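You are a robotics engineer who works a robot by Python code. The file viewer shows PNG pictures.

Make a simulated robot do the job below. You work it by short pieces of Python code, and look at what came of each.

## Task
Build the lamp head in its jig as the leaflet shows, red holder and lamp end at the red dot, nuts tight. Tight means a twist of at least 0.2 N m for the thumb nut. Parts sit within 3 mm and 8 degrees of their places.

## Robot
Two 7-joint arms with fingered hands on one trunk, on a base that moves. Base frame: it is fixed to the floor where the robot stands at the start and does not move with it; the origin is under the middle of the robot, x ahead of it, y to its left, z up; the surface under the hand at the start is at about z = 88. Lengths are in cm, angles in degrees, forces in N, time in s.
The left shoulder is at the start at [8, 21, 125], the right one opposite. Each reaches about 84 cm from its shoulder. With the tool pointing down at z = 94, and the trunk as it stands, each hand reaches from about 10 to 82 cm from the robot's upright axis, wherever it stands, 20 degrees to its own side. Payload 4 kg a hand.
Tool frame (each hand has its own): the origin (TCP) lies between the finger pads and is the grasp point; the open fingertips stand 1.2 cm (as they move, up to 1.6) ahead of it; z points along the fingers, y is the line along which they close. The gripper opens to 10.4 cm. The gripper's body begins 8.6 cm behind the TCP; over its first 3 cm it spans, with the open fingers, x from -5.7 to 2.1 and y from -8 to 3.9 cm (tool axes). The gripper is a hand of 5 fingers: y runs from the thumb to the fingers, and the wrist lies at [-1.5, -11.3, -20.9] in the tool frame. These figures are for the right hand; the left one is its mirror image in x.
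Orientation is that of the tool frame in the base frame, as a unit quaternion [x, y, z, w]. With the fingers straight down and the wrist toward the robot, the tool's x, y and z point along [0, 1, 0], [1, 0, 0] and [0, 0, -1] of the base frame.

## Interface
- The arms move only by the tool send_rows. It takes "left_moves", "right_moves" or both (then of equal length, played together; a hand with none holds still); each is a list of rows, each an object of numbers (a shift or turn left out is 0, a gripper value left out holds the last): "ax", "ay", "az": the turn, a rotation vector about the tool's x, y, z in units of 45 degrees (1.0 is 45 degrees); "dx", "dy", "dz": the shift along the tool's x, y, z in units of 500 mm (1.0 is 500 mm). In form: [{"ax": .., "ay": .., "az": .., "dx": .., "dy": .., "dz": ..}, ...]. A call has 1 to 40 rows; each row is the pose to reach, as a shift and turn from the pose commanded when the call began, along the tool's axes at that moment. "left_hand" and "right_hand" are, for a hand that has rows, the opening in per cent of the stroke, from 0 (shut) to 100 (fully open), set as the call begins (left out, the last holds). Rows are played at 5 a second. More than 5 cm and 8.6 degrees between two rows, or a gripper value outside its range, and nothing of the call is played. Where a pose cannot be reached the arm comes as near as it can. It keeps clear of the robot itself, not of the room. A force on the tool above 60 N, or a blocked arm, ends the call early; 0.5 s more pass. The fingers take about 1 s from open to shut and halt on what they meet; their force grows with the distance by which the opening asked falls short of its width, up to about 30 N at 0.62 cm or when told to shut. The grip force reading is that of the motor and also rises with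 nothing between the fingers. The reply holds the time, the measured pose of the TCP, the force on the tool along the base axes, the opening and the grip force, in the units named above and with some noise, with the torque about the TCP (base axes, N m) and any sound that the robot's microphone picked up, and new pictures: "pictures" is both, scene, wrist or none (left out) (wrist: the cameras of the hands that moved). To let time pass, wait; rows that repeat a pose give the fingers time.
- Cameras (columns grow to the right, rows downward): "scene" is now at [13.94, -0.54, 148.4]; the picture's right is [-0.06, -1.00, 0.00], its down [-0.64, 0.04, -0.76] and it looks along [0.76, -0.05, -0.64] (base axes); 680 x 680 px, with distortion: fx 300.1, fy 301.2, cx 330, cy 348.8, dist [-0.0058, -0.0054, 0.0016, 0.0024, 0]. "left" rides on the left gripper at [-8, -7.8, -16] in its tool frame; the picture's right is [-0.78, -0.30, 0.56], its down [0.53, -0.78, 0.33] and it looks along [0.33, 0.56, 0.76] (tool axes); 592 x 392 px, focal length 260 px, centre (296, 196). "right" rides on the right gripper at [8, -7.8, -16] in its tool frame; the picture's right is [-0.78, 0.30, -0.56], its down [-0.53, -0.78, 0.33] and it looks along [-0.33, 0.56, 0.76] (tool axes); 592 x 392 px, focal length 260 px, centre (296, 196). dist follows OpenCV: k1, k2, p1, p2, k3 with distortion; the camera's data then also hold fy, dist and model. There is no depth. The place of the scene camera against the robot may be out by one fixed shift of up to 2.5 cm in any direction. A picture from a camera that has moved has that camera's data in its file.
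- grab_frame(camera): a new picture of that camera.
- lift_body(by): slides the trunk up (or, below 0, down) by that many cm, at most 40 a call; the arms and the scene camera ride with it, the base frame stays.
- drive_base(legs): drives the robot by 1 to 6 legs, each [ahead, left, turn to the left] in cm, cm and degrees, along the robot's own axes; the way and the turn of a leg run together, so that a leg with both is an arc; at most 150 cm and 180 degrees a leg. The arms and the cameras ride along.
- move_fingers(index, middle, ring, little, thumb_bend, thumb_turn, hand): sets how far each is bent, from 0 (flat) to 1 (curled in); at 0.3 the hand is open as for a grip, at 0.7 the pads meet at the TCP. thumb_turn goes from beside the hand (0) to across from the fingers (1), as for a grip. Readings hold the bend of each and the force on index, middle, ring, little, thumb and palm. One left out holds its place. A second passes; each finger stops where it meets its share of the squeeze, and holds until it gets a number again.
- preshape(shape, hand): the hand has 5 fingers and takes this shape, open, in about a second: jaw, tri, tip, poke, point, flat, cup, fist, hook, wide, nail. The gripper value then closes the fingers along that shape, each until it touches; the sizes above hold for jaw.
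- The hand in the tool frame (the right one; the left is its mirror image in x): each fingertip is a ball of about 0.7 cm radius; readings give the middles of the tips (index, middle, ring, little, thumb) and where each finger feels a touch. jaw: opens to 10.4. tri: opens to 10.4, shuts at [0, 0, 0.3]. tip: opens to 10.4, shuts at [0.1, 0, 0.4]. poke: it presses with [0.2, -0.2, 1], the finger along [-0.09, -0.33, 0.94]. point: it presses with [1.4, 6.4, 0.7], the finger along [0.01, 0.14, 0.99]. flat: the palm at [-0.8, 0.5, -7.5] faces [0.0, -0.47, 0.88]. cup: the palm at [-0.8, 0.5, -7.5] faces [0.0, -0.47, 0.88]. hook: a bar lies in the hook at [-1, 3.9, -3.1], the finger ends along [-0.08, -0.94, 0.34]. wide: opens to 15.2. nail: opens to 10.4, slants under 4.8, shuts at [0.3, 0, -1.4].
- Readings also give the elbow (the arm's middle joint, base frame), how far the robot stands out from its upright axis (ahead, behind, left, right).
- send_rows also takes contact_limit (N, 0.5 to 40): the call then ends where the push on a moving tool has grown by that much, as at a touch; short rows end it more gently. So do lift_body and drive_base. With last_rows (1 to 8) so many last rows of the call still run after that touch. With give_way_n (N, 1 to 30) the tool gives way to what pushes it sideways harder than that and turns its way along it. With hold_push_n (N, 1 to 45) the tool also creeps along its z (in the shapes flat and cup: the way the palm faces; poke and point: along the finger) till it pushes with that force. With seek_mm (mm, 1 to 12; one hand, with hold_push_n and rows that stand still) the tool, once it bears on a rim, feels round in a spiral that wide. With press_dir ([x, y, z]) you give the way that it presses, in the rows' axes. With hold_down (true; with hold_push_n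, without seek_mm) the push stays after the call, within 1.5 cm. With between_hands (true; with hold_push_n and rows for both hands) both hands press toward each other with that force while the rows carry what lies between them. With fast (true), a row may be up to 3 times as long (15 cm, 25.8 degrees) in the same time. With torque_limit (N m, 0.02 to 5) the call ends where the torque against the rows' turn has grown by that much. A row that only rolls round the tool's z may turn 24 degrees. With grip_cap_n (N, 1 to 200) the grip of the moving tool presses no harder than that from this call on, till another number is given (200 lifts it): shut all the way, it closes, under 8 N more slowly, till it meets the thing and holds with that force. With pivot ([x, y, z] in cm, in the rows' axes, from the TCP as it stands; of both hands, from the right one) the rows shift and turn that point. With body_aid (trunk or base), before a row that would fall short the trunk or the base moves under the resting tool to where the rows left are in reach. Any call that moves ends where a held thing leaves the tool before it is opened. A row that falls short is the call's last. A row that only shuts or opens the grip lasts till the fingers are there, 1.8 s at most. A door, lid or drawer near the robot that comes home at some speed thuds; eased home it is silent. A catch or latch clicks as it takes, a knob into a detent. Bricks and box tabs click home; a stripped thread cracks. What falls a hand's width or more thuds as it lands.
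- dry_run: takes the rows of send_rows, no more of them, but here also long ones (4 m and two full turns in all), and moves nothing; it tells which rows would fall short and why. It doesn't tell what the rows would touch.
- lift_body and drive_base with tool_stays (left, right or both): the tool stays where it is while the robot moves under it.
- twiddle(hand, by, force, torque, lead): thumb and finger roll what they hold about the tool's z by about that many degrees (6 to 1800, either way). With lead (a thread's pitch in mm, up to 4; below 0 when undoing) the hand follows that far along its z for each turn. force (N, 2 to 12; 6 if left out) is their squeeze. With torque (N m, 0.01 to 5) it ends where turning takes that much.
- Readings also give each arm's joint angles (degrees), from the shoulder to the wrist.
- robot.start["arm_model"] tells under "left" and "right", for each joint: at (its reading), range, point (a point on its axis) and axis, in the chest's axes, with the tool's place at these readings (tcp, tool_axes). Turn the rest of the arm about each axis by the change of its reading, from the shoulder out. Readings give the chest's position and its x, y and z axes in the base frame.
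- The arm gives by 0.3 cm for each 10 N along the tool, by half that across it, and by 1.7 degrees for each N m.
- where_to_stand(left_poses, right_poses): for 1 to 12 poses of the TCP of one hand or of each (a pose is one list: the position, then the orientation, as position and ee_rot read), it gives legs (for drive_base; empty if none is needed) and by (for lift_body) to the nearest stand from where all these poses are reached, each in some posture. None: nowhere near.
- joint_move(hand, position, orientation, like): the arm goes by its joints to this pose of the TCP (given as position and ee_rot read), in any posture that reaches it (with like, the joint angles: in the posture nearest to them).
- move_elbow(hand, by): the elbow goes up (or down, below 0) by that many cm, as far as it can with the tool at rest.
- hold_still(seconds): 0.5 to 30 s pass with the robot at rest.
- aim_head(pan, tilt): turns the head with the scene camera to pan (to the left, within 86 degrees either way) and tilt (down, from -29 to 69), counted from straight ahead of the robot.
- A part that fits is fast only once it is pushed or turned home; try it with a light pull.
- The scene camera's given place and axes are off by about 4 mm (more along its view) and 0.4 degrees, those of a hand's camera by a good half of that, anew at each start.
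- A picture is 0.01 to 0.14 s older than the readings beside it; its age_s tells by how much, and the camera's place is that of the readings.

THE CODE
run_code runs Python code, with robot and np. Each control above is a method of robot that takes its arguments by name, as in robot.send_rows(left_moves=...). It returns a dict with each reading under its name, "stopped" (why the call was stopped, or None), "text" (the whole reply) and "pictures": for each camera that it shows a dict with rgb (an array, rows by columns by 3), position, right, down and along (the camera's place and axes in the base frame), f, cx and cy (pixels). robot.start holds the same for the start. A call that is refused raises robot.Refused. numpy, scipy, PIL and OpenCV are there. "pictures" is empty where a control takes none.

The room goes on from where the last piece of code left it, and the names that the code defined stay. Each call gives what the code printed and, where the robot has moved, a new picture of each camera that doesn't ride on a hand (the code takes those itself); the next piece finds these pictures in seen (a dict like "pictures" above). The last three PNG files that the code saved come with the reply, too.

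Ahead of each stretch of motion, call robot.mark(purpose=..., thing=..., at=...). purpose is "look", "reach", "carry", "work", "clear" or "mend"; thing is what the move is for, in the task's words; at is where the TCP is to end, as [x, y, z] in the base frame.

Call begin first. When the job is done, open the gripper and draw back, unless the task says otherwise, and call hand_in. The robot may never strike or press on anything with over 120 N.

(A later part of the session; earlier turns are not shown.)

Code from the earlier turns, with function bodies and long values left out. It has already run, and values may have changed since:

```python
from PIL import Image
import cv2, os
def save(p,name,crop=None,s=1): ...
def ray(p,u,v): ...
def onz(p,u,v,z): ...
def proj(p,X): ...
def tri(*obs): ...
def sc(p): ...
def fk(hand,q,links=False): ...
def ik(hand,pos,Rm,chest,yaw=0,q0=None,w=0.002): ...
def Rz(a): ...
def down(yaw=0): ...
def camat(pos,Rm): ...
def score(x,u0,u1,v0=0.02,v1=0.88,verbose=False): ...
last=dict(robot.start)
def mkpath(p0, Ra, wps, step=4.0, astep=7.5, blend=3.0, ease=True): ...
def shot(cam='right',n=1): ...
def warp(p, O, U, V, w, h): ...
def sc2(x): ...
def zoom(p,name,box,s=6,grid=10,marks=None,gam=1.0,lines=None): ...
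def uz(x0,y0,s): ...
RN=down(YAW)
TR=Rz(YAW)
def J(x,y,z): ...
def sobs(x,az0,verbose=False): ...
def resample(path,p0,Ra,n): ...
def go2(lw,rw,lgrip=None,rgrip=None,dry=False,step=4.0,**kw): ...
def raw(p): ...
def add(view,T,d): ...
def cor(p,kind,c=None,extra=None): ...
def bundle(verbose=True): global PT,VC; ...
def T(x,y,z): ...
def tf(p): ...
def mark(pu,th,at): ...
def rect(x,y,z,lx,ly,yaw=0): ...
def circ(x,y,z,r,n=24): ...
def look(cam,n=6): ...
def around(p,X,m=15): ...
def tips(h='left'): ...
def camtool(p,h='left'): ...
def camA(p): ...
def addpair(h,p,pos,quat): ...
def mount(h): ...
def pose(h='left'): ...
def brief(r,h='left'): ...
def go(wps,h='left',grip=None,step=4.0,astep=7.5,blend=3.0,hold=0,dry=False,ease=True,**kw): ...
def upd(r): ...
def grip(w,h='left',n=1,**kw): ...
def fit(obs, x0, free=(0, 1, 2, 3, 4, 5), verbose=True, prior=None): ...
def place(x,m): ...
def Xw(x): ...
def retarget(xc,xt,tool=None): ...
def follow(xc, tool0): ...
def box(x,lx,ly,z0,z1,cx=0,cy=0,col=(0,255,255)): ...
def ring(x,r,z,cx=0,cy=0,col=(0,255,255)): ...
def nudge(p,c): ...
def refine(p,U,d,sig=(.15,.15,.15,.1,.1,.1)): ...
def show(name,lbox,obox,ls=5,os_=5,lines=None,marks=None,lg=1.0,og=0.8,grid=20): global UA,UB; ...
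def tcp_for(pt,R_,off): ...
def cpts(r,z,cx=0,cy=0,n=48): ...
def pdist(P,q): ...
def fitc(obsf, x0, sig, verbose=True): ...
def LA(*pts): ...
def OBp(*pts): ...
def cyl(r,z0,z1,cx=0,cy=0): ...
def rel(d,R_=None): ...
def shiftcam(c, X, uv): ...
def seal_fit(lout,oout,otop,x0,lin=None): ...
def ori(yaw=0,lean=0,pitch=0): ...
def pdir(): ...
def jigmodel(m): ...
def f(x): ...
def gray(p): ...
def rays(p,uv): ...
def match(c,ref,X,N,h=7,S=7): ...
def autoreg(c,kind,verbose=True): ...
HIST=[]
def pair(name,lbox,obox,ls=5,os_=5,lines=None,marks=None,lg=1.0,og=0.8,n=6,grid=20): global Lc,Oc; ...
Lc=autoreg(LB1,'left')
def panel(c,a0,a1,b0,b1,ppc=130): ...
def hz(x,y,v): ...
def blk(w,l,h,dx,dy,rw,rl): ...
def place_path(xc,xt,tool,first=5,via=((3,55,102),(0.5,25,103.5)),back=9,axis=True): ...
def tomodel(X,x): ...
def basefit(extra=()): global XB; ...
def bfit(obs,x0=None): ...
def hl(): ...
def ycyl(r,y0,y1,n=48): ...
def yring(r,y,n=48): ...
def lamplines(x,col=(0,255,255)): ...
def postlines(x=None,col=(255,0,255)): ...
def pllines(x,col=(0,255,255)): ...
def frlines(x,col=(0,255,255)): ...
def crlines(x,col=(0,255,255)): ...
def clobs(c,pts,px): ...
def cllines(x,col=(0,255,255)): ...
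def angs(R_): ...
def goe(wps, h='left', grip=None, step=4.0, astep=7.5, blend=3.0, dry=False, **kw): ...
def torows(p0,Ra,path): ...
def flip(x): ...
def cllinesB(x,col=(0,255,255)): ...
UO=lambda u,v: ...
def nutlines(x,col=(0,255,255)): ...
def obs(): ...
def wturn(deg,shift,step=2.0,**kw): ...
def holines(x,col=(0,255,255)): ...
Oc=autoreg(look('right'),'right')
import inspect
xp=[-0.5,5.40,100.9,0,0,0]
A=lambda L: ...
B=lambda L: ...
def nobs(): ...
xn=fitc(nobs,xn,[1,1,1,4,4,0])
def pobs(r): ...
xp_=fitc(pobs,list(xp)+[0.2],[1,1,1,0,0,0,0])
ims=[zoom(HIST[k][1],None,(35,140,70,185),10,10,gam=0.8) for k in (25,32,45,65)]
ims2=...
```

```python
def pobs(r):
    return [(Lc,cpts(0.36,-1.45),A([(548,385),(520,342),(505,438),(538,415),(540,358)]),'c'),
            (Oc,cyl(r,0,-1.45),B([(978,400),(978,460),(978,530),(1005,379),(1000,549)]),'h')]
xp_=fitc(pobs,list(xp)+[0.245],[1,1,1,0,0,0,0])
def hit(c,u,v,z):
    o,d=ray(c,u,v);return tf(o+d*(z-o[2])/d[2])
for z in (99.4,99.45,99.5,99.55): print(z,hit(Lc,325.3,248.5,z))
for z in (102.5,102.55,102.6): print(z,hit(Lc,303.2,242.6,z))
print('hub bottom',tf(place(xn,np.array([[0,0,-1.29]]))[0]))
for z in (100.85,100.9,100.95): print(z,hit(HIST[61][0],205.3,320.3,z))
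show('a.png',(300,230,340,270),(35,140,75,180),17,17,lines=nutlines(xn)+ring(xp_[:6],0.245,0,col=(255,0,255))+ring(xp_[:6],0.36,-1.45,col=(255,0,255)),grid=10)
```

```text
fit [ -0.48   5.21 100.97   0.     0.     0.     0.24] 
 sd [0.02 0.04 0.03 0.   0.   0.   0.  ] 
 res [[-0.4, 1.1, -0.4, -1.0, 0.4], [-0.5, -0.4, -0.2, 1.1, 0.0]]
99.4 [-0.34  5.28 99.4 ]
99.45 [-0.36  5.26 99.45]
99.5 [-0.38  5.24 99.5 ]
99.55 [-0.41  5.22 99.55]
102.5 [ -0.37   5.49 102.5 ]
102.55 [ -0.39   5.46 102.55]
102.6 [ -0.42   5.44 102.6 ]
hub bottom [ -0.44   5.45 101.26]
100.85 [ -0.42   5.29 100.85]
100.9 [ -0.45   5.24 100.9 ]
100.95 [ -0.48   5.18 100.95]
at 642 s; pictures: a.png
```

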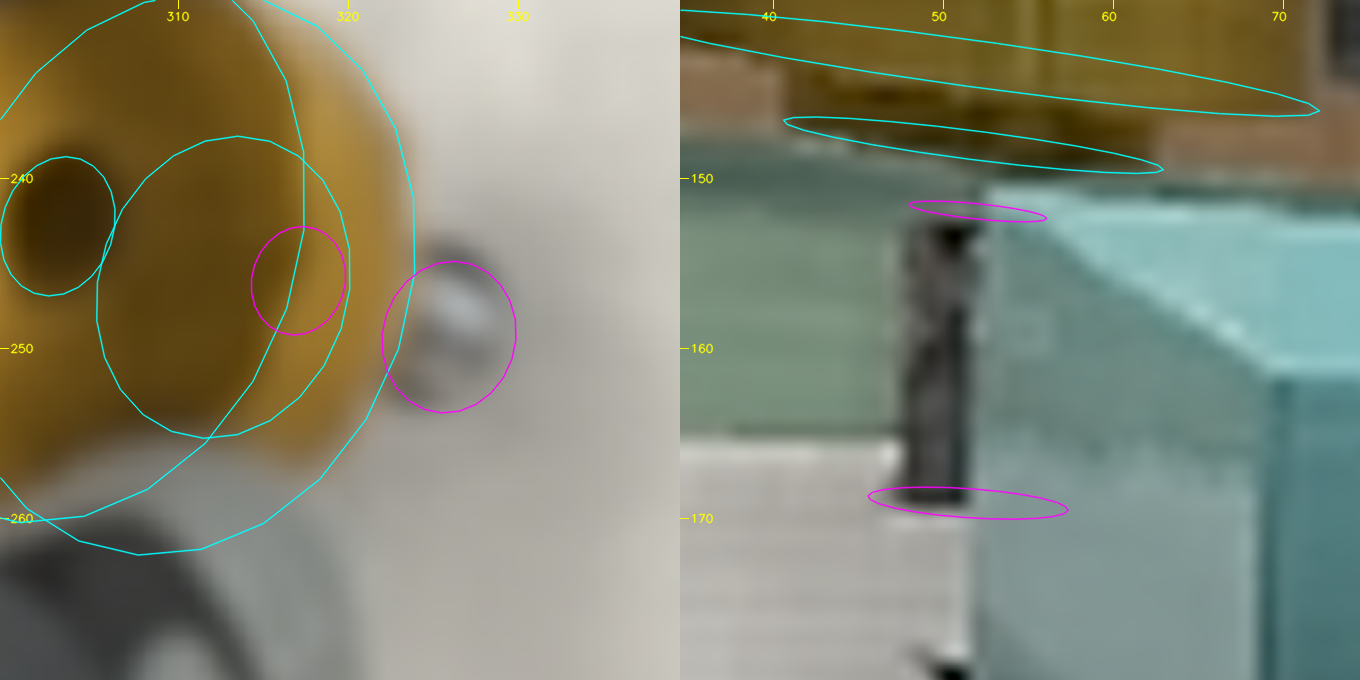

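```python
xn0=xn.copy();xn0[3]=-1.0;tool0=pose()
tg=retarget(xn0,[-0.46,5.26,102.38,0,0,0])
r=go([tg],step=0.1,ease=False,contact_limit=2,hold=1)
xn1=follow(xn0,tool0);print(xn1)
pair('a.png',(275,210,345,280),(20,115,90,185),ls=10,os_=10,grid=10,n=12)
show('b.png',(275,210,345,280),(20,115,90,185),10,10,lines=nutlines(xn1)+ring([-0.46,5.24,100.92,0,0,0],0.245,0,col=(255,0,255))+ring([-0.46,5.24,100.92,0,0,0],0.36,-1.45,col=(255,0,255)),grid=10)
```

```text
t 643.3 stop None | tf [ -0.32   5.35 102.49] rv [ 0.98 -2.02  0.02] F [0.1, -0.4, 0.4] T [0.0, -0.01, -0.03] w 1.77 gf 6.2 ff [5.5, 0.0, 0.0, 0.1, 6.0, 0.0]
[ -0.5    5.25 102.3    0.06   0.13  -0.13]
left reg n 17 [ 0.03  0.03  0.19 -0.02  0.05  0.08] med err 0.15 max 2.0
right reg n 32 [-0.13  0.18  0.02 -0.06 -0.11 -0.04] med err 0.08 max 1.9
at 643 s; pictures: scene, a.png, b.png
```

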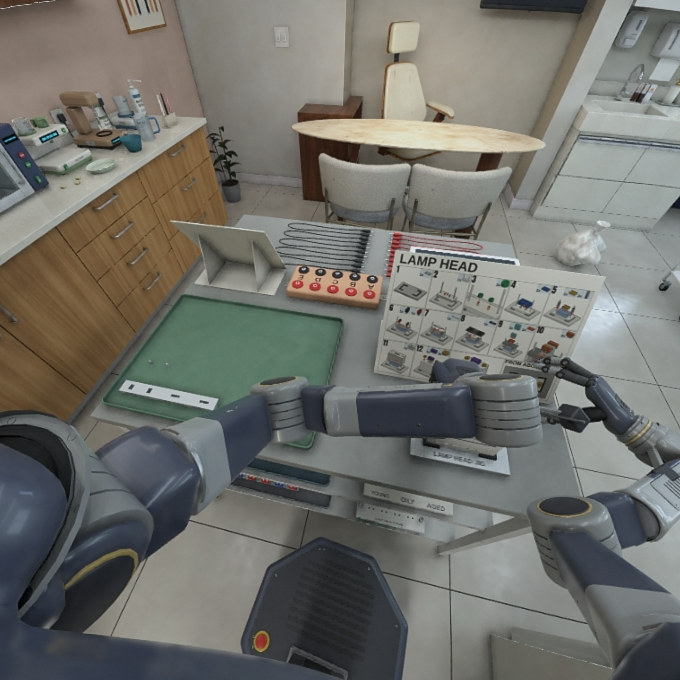

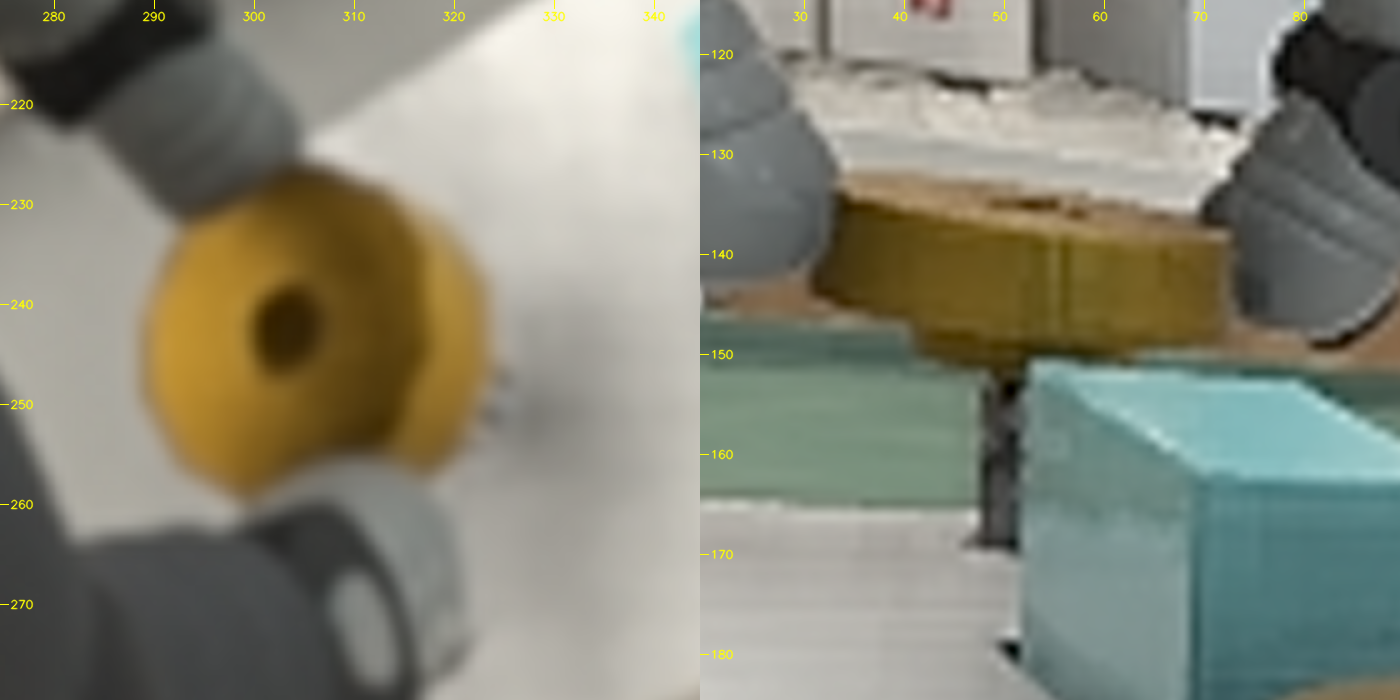

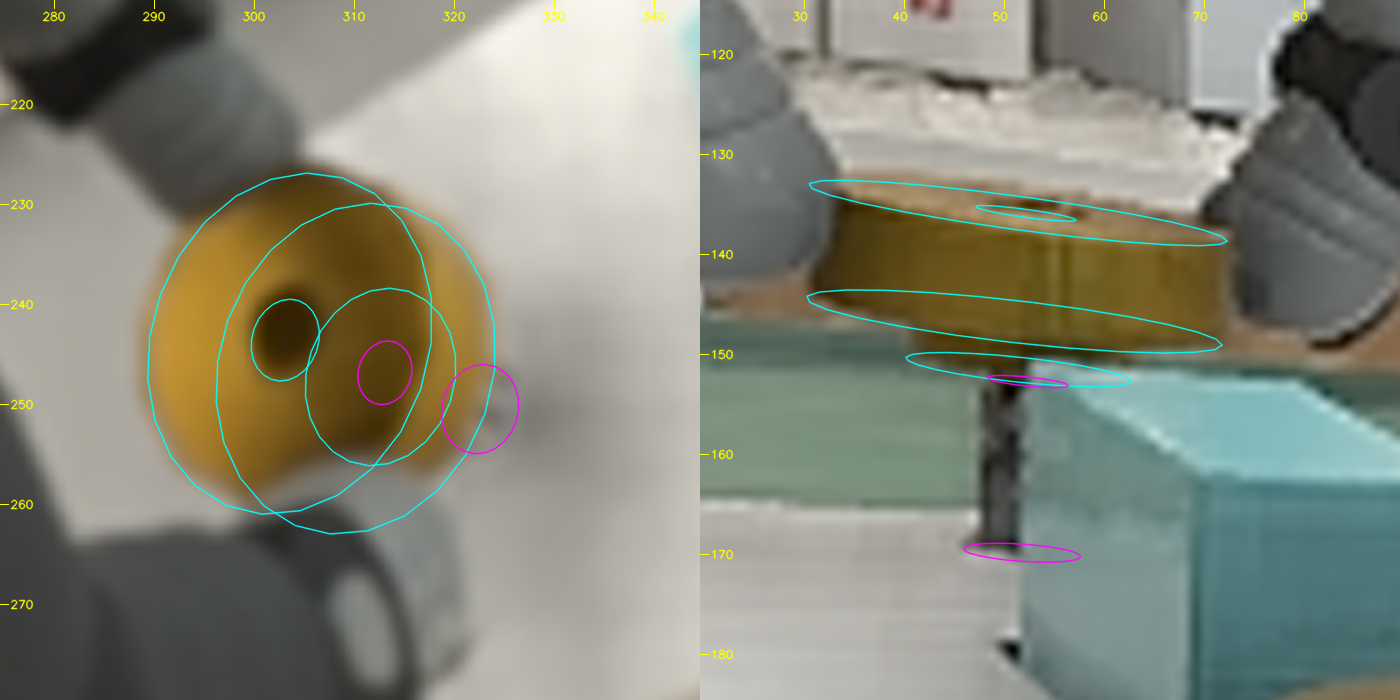

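```python
r=go([rel([-0.02,0,-1.3])],step=0.1,ease=False,contact_limit=1.8)
xn1=follow(xn0,tool0);print(xn1)
pair('a.png',(275,210,345,280),(20,115,90,185),ls=10,os_=10,grid=10,n=8)
```

```text
t 644.8 stop stopped in row 5 (left hand): the force on the tool changed by as much as was asked; the commanded pose now lies on the row's line, as far along as the tool got | tf [ -0.41   5.35 102.49] rv [ 0.89 -2.    0.07] F [0.4, -0.4, 0.5] T [0.02, 0.02, -0.03] w 1.79 gf 5.5 ff [5.6, 0.1, 0.0, 0.0, 5.7, 0.1]
   > stopped in row 5 (left hand): the force on the tool changed by as much as was asked; the commanded pose now lies on the row's line, as far along as the tool got
[ -0.59   5.24 102.31  -0.03   0.15  -0.08]
left reg n 17 [0.02 0.07 0.24 0.06 0.09 0.27] med err 0.14 max 2.3
right reg n 32 [-0.12  0.2   0.03 -0.08 -0.09 -0.04] med err 0.09 max 1.5
at 645 s; pictures: scene, a.png
```

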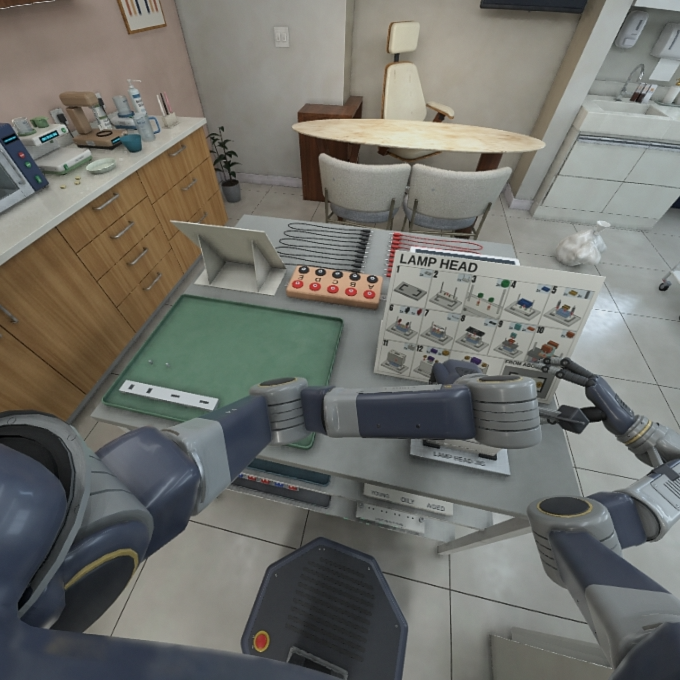

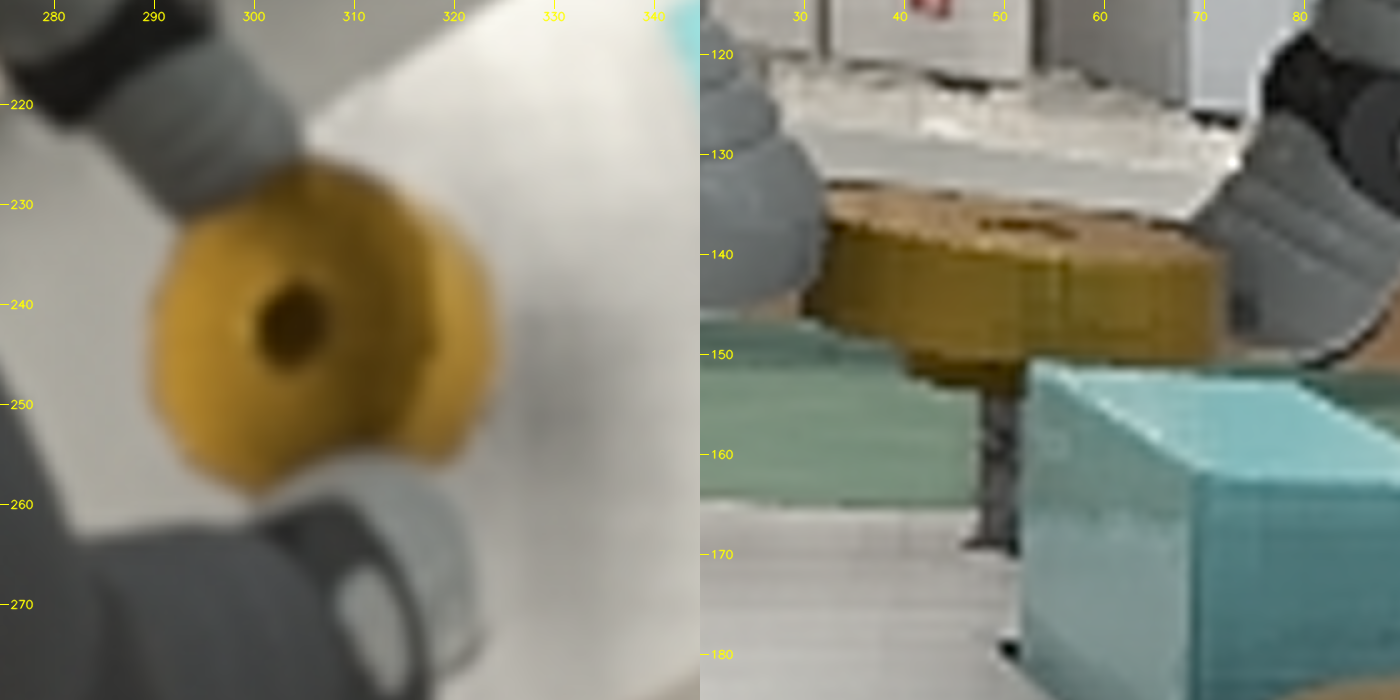

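```python
(La,Oa),(Lb,Ob)=HIST[-2],HIST[-1]
print(La['tips'],Lb['tips'])
i1=np.hstack([zoom(Oa,None,(25,125,80,160),13,10,gam=0.7),zoom(Ob,None,(25,125,80,160),13,10,gam=0.7)])
i2=np.hstack([zoom(La,None,(280,218,335,268),13,10,gam=0.8),zoom(Lb,None,(280,218,335,268),13,10,gam=0.8)])
Image.fromarray(np.vstack([i1,i2])).save('a.png')
def shiftof(a,b,box):
    x0,y0,x1,y1=box
    A_=np.asarray(a['rgb'],'float32').mean(2)[y0:y1,x0:x1];B_=np.asarray(b['rgb'],'float32').mean(2)
    def r(z):
        M=np.float32([[1,0,x0+z[0]],[0,1,y0+z[1]]])
        W=cv2.warpAffine(B_,M,(x1-x0,y1-y0),flags=cv2.INTER_CUBIC|cv2.WARP_INVERSE_MAP)
        return ((W-W.mean())/W.std()-(A_-A_.mean())/A_.std()).ravel()
    best=min(((np.sum(r((u,v))**2),u,v) for u in np.arange(-3,3.01,0.1) for v in np.arange(-3,3.01,0.1)))
    return np.round(best[1:],2)
for nm,b in dict(hole=(297,236,310,250),left=(285,235,295,252),right=(319,234,328,245),index=(282,214,303,230),thumb=(303,256,322,278)).items():print(nm,shiftof(La,Lb,b))
```

```text
[[ 0.01  1.66  0.56]
 [ 0.78 -0.21 -5.88]
 [ 2.49 -0.37 -6.56]
 [ 3.67 -0.52 -6.97]
 [-0.05 -2.    0.31]] [[ 0.01  1.66  0.56]
 [ 0.78 -0.21 -5.88]
 [ 2.49 -0.37 -6.56]
 [ 3.67 -0.52 -6.97]
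 [-0.12 -2.    0.25]]
hole [ 0.5 -0.2]
left [ 1.  -1.7]
right [ 0.3 -0.2]
index [0.  0.1]
thumb [ 1.  -0.4]
at 645 s; pictures: a.png
```

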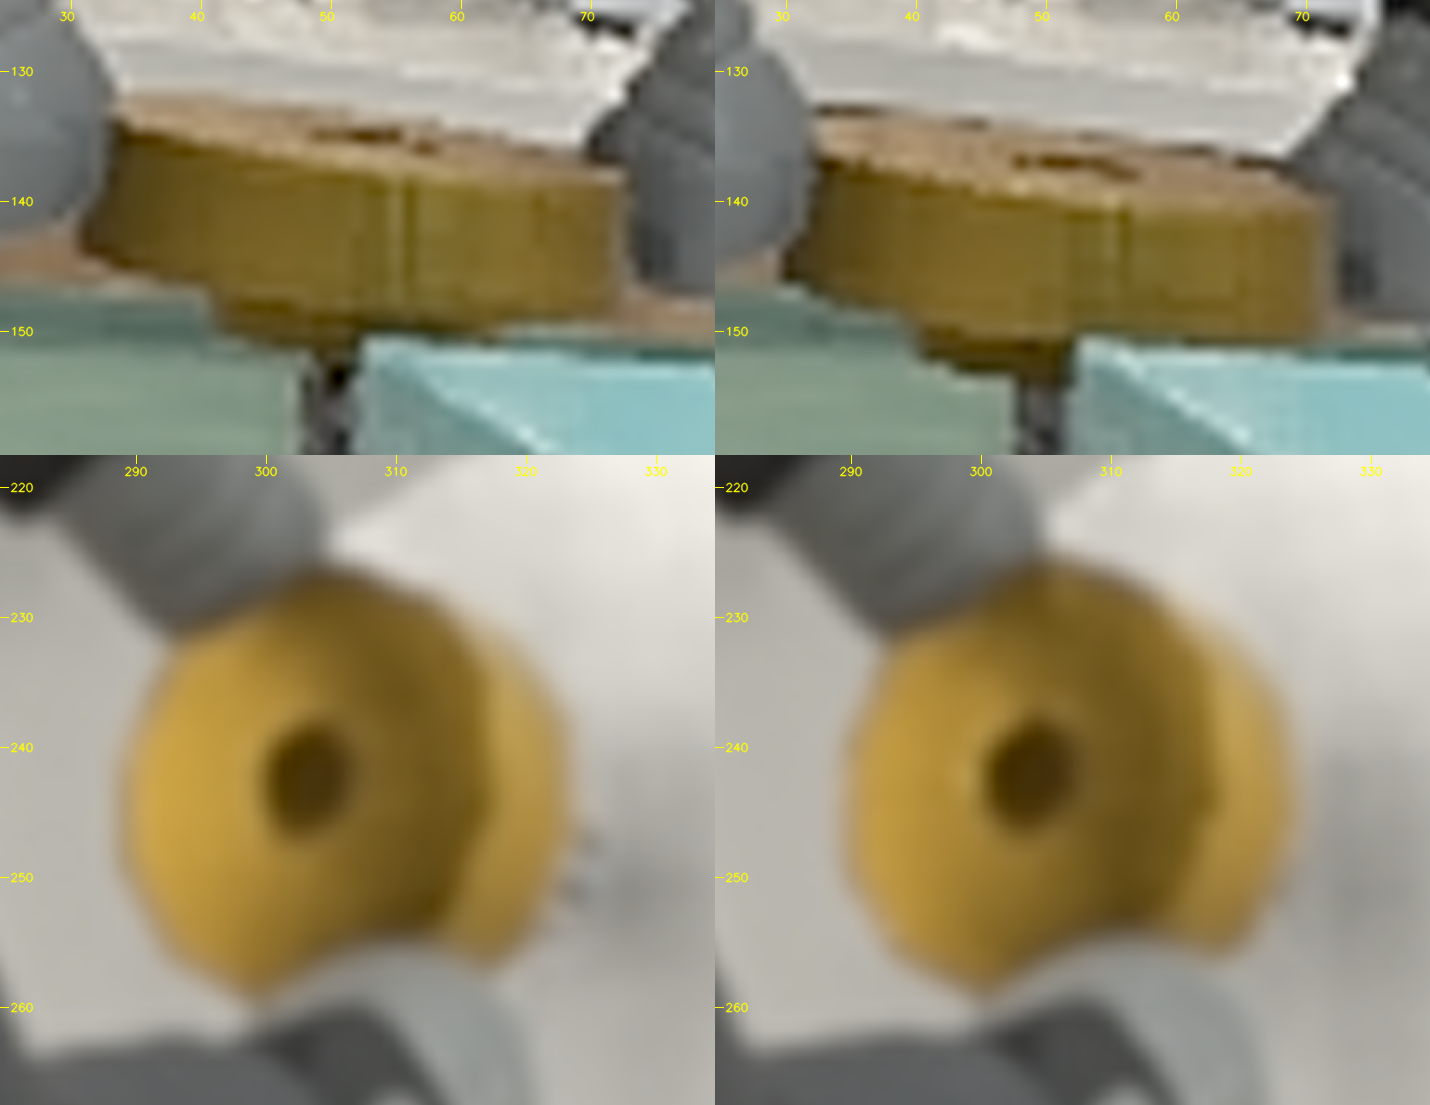

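```python
Ls=[HIST[k][0] for k in(-3,-2,-1)]
# rectify the housing-top plane for each picture
def rect(c,z,x0,x1,y0,y1,s=60,gam=1.0):
    xs=np.arange(x1,x0,-1/s);ys=np.arange(y1,y0,-1/s)
    X,Y=np.meshgrid(xs,ys,indexing='ij');P=np.c_[X.ravel(),Y.ravel(),np.full(X.size,z)]
    W=np.array([T(0,0,0)])+P@TR.T
    uv=proj(c,W).reshape(X.shape+(2,)).astype('float32')
    im=cv2.remap(np.asarray(c['rgb']).astype('float32'),uv[...,0],uv[...,1],cv2.INTER_CUBIC)
    im=(255*(np.clip(im,0,255)/255)**gam).astype('uint8').copy()
    for x in np.arange(np.ceil(x0),x1):a=int((x1-x)*s);cv2.line(im,(0,a),(8,a),(255,0,0));cv2.putText(im,str(int(x)),(10,a+4),0,.4,(255,0,0))
    for y in np.arange(np.ceil(y0),y1):a=int((y1-y)*s);cv2.line(im,(a,0),(a,8),(255,0,0));cv2.putText(im,str(int(y)),(a-4,20),0,.4,(255,0,0))
    return im
ims=[rect(c,99.48,-4.5,3.5,0.5,8.2,60,1.5) for c in Ls]
Image.fromarray(np.hstack(ims)).save('a.png')
print(np.allclose(T(1,2,3),T(0,0,0)+TR@np.array([1,2,3.])))
```

```text
True
at 645 s; pictures: a.png
```

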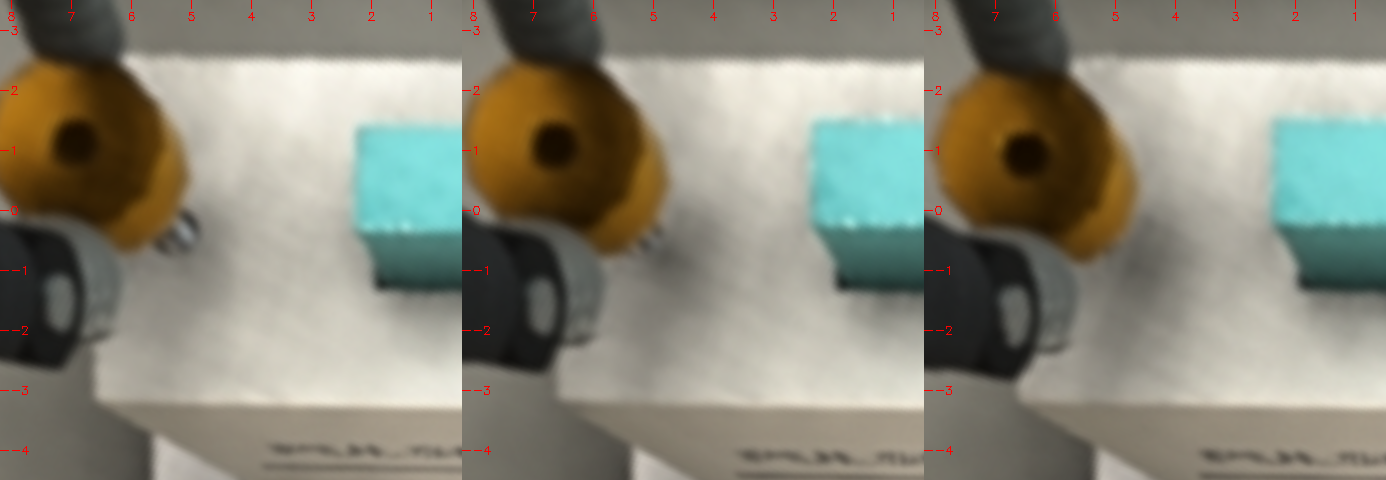

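```python
r=go([rel([0.02,0.07,0.0])],step=0.04,ease=False,hold=1)
Lq=autoreg(look('left',8),'left');Oq=autoreg(look('right',8),'right');HIST.append((Lq,Oq))
i1=rect(Lq,99.48,-4.5,3.5,0.5,8.2,60,1.5);i2=zoom(Oq,None,(25,125,80,162),13,10,gam=0.7)
Image.fromarray(np.hstack([i1[:480],i2[:480]])).save('a.png');print(tf(Lq['position']))
```

```text
t 645.6 stop None | tf [ -0.35   5.46 102.15] rv [ 0.97 -1.96  0.14] F [0.8, 0.0, -0.2] T [0.0, -0.02, 0.0] w 2.16 gf 3.2 ff [3.2, 0.0, 0.0, 0.0, 3.3, 0.0]
left reg n 17 [ 0.06  0.05  0.31 -0.03 -0.02  0.07] med err 0.15 max 2.2
right reg n 32 [-0.11  0.21  0.02 -0.08 -0.1  -0.04] med err 0.08 max 1.6
[ -8.67  -2.7  117.5 ]
at 646 s; pictures: scene, a.png
```

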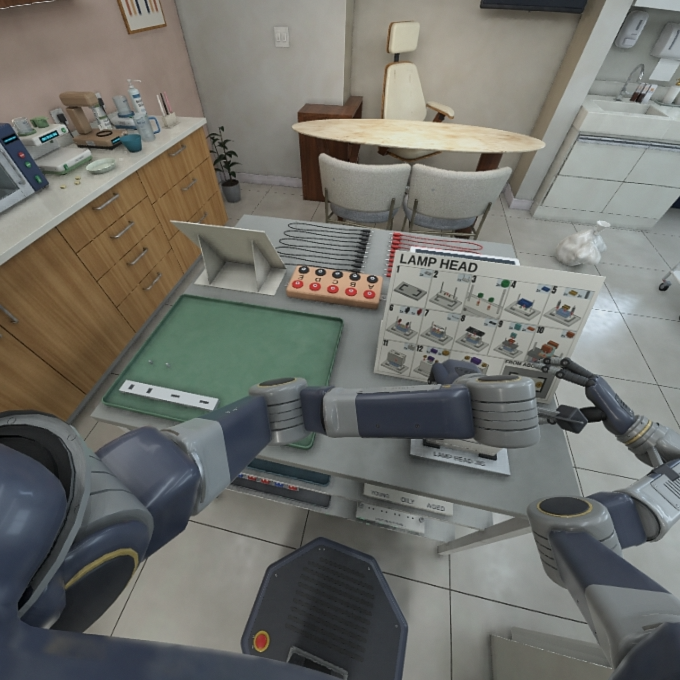

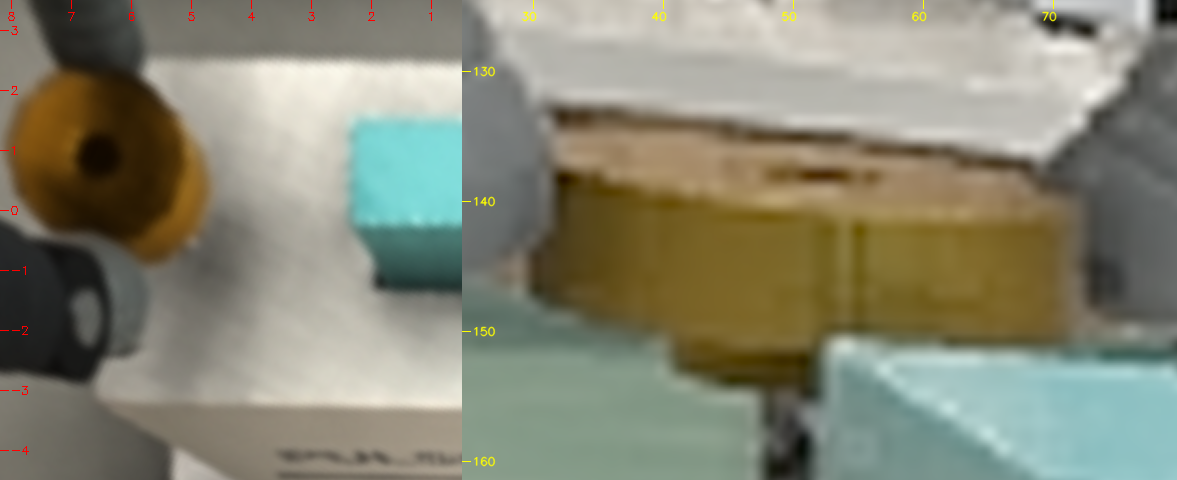

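```python
g=robot.grab_frame(camera='left');print(g.keys());print(g.get('text'))
print(last['text'])
```

```text
dict_keys(['stopped', 'text', 'taken', 'pictures'])
taken
t: 645.6
left_position: [51.55, -29.03, 102.3]
left_ee_rot: [0.744, 0.668, 0.018, 0.007]
left_ft_force: [0.8, 0.0, -0.2]
left_ft_torque: [0.0, -0.02, 0.0]
left_grip_width: 2.16
left_grip_force: 3.2
left_shape: tip
left_bend: [0.63, 0.98, 1.0, 1.0, 0.61, 1.0]
left_finger forces: [3.2, 0.0, 0.0, 0.0, 3.3, 0.0]
left_fingertips: [[-0.01, 1.52, 0.4], [0.75, -0.42, -5.37], [2.51, -0.65, -6.21], [3.6, -0.71, -6.73], [-0.01, -2.1, 0.31]]
left_touch: [[-0.2, 1.1, 0.42], -, -, -, [-0.09, -1.42, 0.33]]
left_joint angles: [-16.3, 51.1, -57.7, 87.6, 4.2, -107.4, 73.4]
left_elbow: [43.07, 0.71, 109.93]
right_position: [58.2, -49.27, 98.66]
right_ee_rot: [0.431, 0.775, 0.463, -0.013]
right_ft_force: [0.4, -1.0, -0.8]
right_ft_torque: [0.02, -0.02, -0.02]
right_grip_width: 10.38
right_grip_force: 0.0
right_shape: jaw
right_bend: [0.3, 0.3, 0.3, 0.3, 0.3, 0.97]
right_finger forces: [0.1, 0.0, 0.0, 0.0, 0.0, 0.0]
right_fingertips: [[0.56, 5.74, 0.27], [-1.09, 5.89, 0.48], [-2.81, 5.89, 0.0], [-4.29, 5.73, -1.95], [-0.02, -5.87, 0.18]]
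right_joint angles: [21.5, 42.6, 43.8, 43.1, 56.1, -106.4, -78.2]
right_elbow: [30.15, -41.03, 106.73]
left joints allow a turn about the tool's z of: [190.0, -110.0]
trunk travel left (down, up): [-67.1, 16.9]
robot x, y, heading: [10.23, -9.08, -12.2]
stands out: [62.8, 27.0, 28.8, 55.6]
chest position: [10.36, -9.21, 129.54]
chest axes: [[0.978, -0.2088, -0.0028], [0.2088, 0.978, 0.0012], [0.0025, -0.0018, 1.0]]
head pan, tilt: [18.0, 51.9]
at 646 s; pictures: none, as the robot has not moved
```

```python
r=go([rel([0.0,0.02,-1.1])],step=0.08,ease=False,contact_limit=1.6)
def chk():
    global Lq,Oq
    Lq=autoreg(look('left',8),'left');Oq=autoreg(look('right',8),'right');HIST.append((Lq,Oq))
    i1=rect(Lq,99.48,-4.5,3.5,0.5,8.2,60,1.3);i2=zoom(Oq,None,(15,122,90,175),9,10,gam=0.7)
    Image.fromarray(np.hstack([i1[:477],i2[:477]])).save('a.png');print(tf(Lq['position']),last['left_fingertips'],last.get('left_touch'))
chk()
```

```text
t 648.8 stop stopped in row 13 (left hand): the force on the tool changed by as much as was asked; the commanded pose now lies on the row's line, as far along as the tool got | tf [ -0.48   5.5  101.38] rv [ 1.03 -1.88  0.17] F [0.1, 1.4, -0.9] T [0.0, 0.05, 0.02] w 2.18 gf 3.1 ff [3.6, 0.0, 0.0, 0.0, 3.4, 0.1]
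   > stopped in row 13 (left hand): the force on the tool changed by as much as was asked; the commanded pose now lies on the row's line, as far along as the tool got
left reg n 16 [ 0.24  0.05  0.17 -0.01 -0.01  0.2 ] med err 0.17 max 2.1
right reg n 32 [-0.11  0.21  0.02 -0.08 -0.09 -0.04] med err 0.09 max 1.6
[ -8.72  -2.65 116.61] [[-0.01, 1.52, 0.4], [0.75, -0.42, -5.37], [2.54, -0.61, -6.13], [3.6, -0.71, -6.73], [0.01, -1.98, 0.31]] [[-0.15, 1.2, 0.35], None, None, None, [-0.05, -1.43, 0.4]]
at 649 s; pictures: scene, a.png
```

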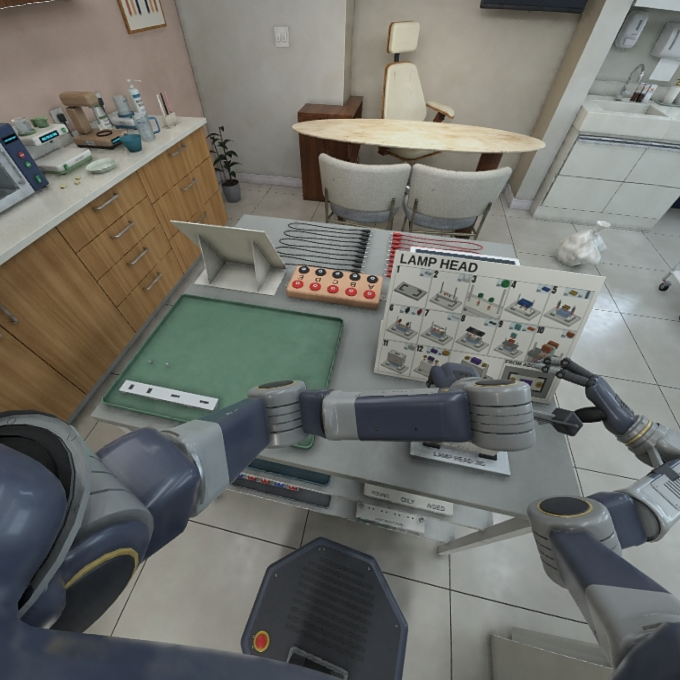

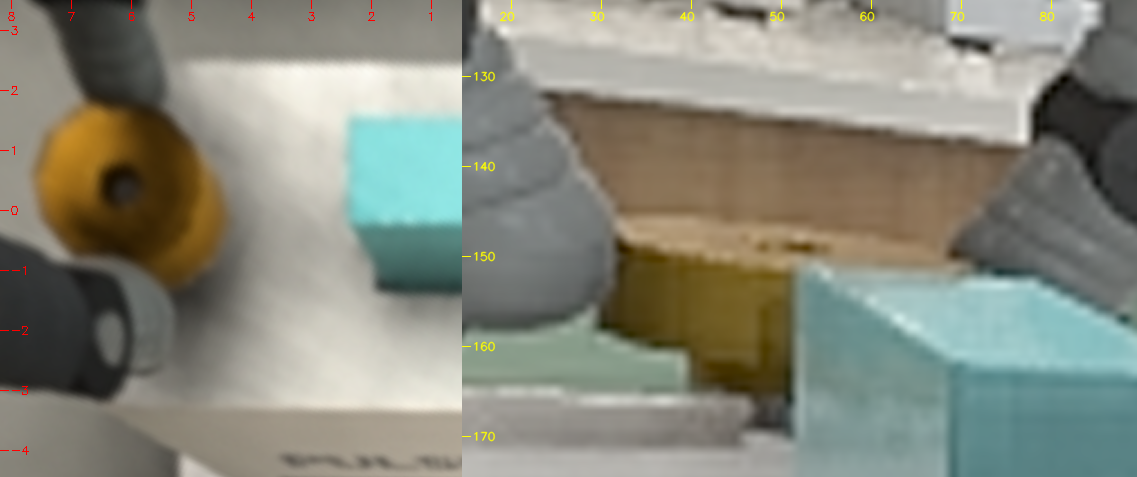

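```python
c=Lq['raw'];p,R_=Lq['tool']
uv=proj(Lq,T(0.38,6.18,99.48))[0];print(uv)
o,d=ray(c,*uv);ot=R_.T@(o-p);dt=R_.T@d
for zt in (0.0,0.05,0.1,0.15):print('nut in tool',ot+dt*(zt-ot[2])/dt[2])
tg=rel([-0.08,-0.12,-0.38],RN)
mark('work','thumb nut',tg[0])
r=go([tg],grip=3.2,step=0.12,ease=False,hold=1)
chk()
```

```text
[303.22 243.23]
nut in tool [-0.23 -0.09  0.  ]
nut in tool [-0.2  -0.06  0.05]
nut in tool [-0.18 -0.04  0.1 ]
nut in tool [-0.15 -0.01  0.15]
t 650.3 stop None | tf [ -0.42   5.35 101.02] rv [ 0.18 -0.5   0.01] F [-0.5, 0.8, 0.3] T [0.03, 0.02, -0.02] w 3.04 gf 0.0 ff [0.0, 0.0, 0.1, 0.0, 0.1, 0.1]
left reg n 16 [0.07 0.08 0.12 0.03 0.07 0.12] med err 0.18 max 2.1
right reg n 32 [-0.13  0.19  0.03 -0.07 -0.11 -0.05] med err 0.08 max 2.2
[ -8.42  -2.57 116.58] [[-0.01, 2.3, 0.4], [0.83, -0.36, -4.85], [2.46, -0.55, -5.71], [3.7, -0.85, -6.19], [0.08, -2.38, 0.28]] None
at 650 s; pictures: scene, a.png
```

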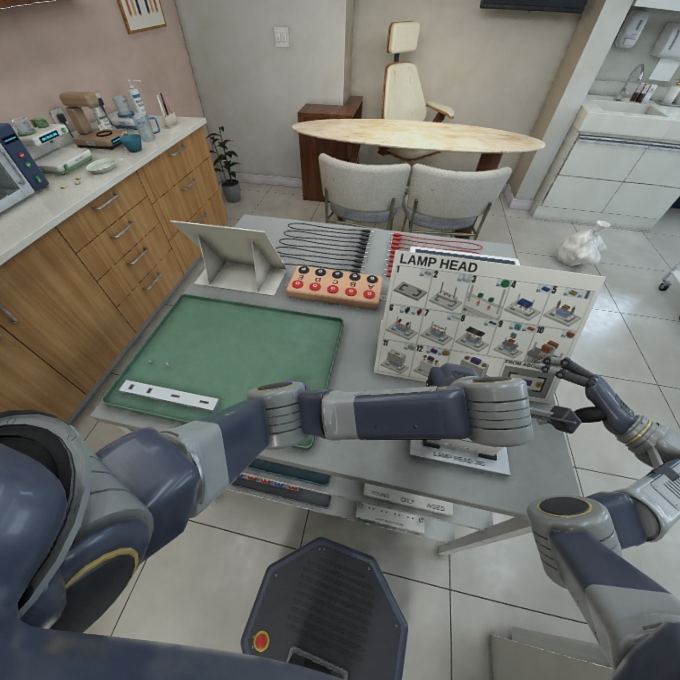

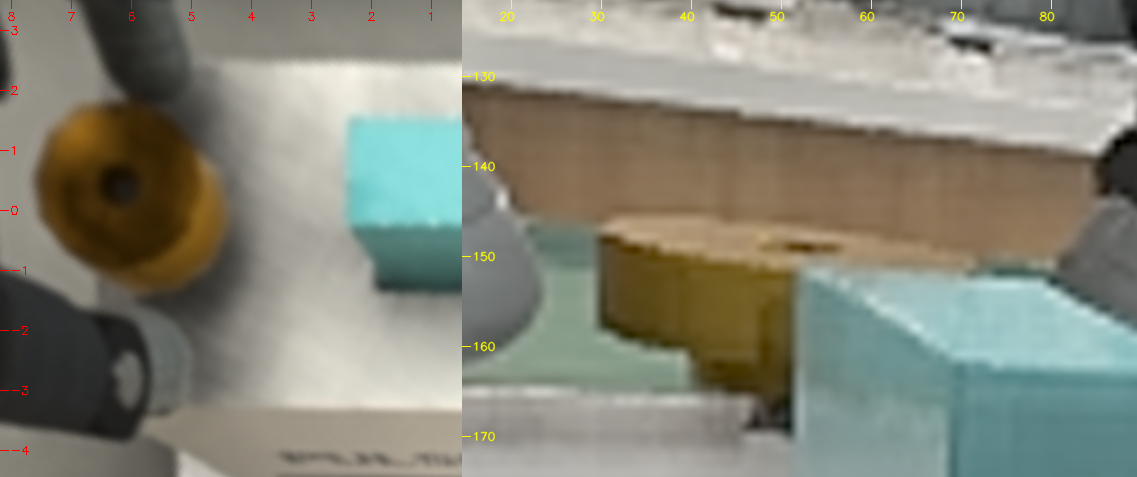

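```python
mark('work','thumb nut',T(-0.45,5.33,100.8))
r=upd(robot.twiddle(hand='left',by=900,force=6,lead=0.7,torque=0.06));brief(r)
chk()
```

```text
t 700.1 stop None | tf [ -0.39   5.44 100.82] rv [ 0.21 -0.44  0.04] F [-0.2, 0.1, 0.5] T [0.01, -0.02, -0.03] w 2.86 gf 0.1 ff [0.1, 0.1, 0.1, 0.0, 0.0, 0.1]
   > fingers rolled: 900.0
   > strokes: 24
left reg n 16 [0.09 0.12 0.16 0.07 0.05 0.06] med err 0.18 max 2.1
right reg n 32 [-0.11  0.21  0.02 -0.07 -0.1  -0.04] med err 0.09 max 2.2
[ -8.4   -2.54 116.42] [[-0.08, 2.12, 0.5], [0.83, -0.26, -5.15], [2.45, -0.6, -5.73], [3.61, -0.75, -6.55], [0.01, -2.35, 0.29]] None
at 700 s; pictures: scene, a.png
```

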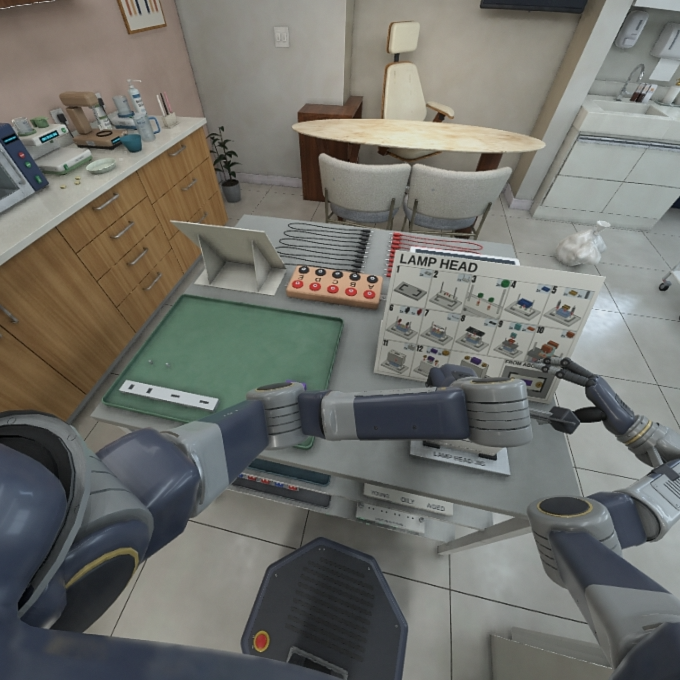

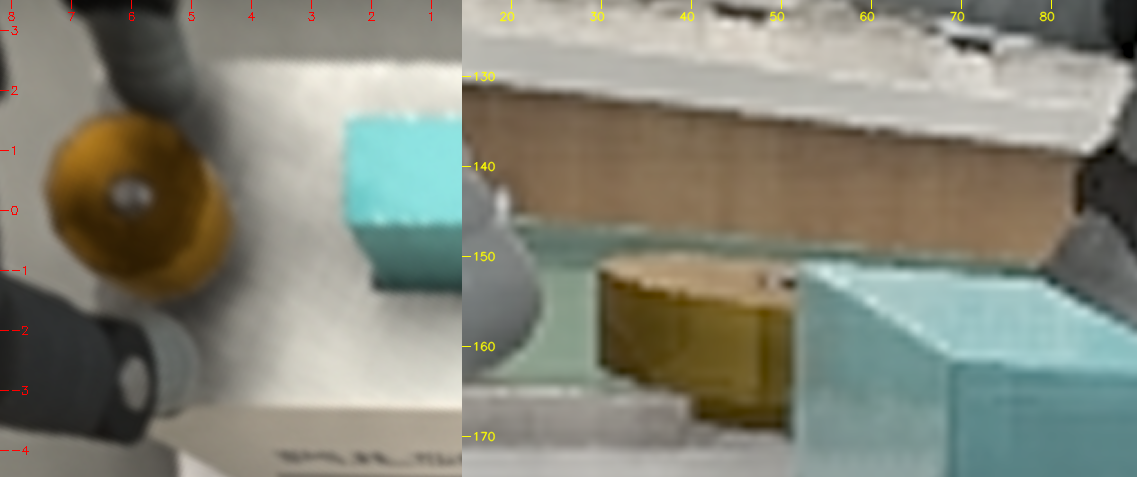

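```python
r=upd(robot.twiddle(hand='left',by=700,force=6,lead=0.3,torque=0.06));brief(r)
chk()
```

```text
t 713.2 stop the twist at the wrist rose to the torque asked for | tf [ -0.59   5.35 100.78] rv [ 0.13 -0.23 -0.05] F [-0.3, -0.5, 0.1] T [0.03, 0.03, -0.02] w 2.78 gf 0.0 ff [0.0, 0.0, 0.0, 0.1, 0.0, 0.0]
   > fingers rolled: 199.0
   > strokes: 5
   > stopped: the twist at the wrist rose to the torque asked for
left reg n 16 [ 0.24  0.05  0.2   0.   -0.02  0.18] med err 0.16 max 1.9
right reg n 32 [-0.11  0.2   0.03 -0.07 -0.1  -0.05] med err 0.09 max 2.0
[ -8.41  -2.54 116.39] [[-0.66, 2.06, 0.38], [0.85, -0.22, -4.76], [2.54, -0.69, -5.52], [3.72, -0.82, -6.18], [0.58, -2.15, 0.25]] None
at 713 s; pictures: scene, a.png
```

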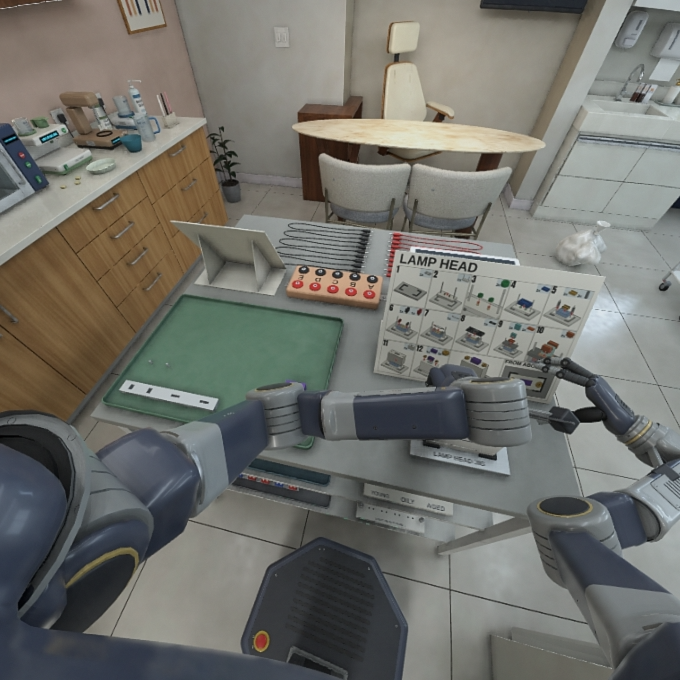

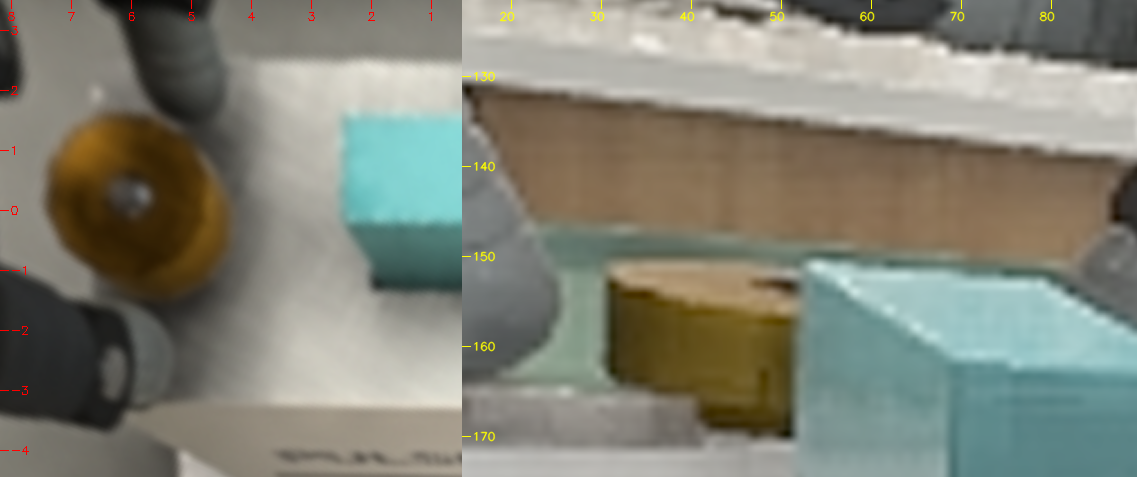

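```python
mark('reach','thumb nut',T(-0.44,5.33,100.8))
r=go([(T(-0.46,5.35,102.6),ori(24))],grip=3.8,step=0.6,astep=7)
r=upd(robot.preshape(shape='tri',hand='left'));brief(r);print(last['left_fingertips'])
r=go([(T(-0.44,5.33,102.2),ori(24))],grip=3.6,step=0.15,ease=False,hold=1)
print(last['left_fingertips'])
r=go([(T(-0.44,5.33,100.83),ori(24))],step=0.3,contact_limit=3,hold=1)
chk()
pair('b.png',(250,190,370,310),(0,110,120,230),ls=6,os_=6)
```

```text
t 714.7 stop None | tf [ -0.46   5.43 102.62] rv [-0.26 -0.15 24.07] F [0.4, -0.1, -0.5] T [-0.01, 0.03, -0.01] w 3.5 gf 0.0 ff [0.0, 0.0, 0.1, 0.1, 0.0, 0.0]
t 715.6 stop None | tf [ -0.26   5.33 102.67] rv [-0.21 -0.11 23.86] F [0.1, -0.2, -0.3] T [0.01, -0.03, 0.02] w 9.54 gf 0.1 ff [0.0, 0.0, 0.0, 0.0, 0.0, 0.0]
[[-0.79, 5.52, 0.41], [0.89, 5.39, 0.43], [2.54, -0.69, -5.52], [3.5, -0.9, -6.23], [-0.1, -5.82, 0.21]]
t 717.6 stop None | tf [ -0.38   5.36 102.14] rv [-0.15 -0.06 23.9 ] F [-0.8, -0.1, -0.4] T [0.02, 0.01, 0.02] w 4.01 gf 2.8 ff [0.1, 0.0, 0.1, 0.0, 0.0, 0.0]
[[-0.75, 2.68, 0.46], [0.85, 2.67, 0.35], [2.51, -0.72, -5.61], [3.57, -0.92, -6.34], [-0.04, -2.74, 0.33]]
t 719.1 stop None | tf [ -0.55   5.43 100.92] rv [ 0.27 -0.09 23.87] F [-1.0, 0.6, 0.6] T [0.01, -0.02, 0.0] w 3.62 gf 0.0 ff [0.0, 0.0, 0.0, 0.1, 0.0, 0.0]
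left reg n 16 [0.12 0.06 0.14 0.1  0.08 0.11] med err 0.2 max 1.4
right reg n 32 [-0.12  0.19  0.03 -0.07 -0.11 -0.04] med err 0.07 max 1.8
[ -4.57  -5.07 116.49] [[-0.9, 2.39, 0.42], [0.83, 2.52, 0.37], [2.51, -0.72, -5.61], [3.58, -0.8, -6.21], [0.1, -2.66, 0.36]] None
left reg n 16 [0.12 0.07 0.13 0.09 0.07 0.11] med err 0.2 max 1.4
right reg n 32 [-0.12  0.19  0.03 -0.07 -0.11 -0.04] med err 0.07 max 1.8
at 719 s; pictures: scene, a.png, b.png
```

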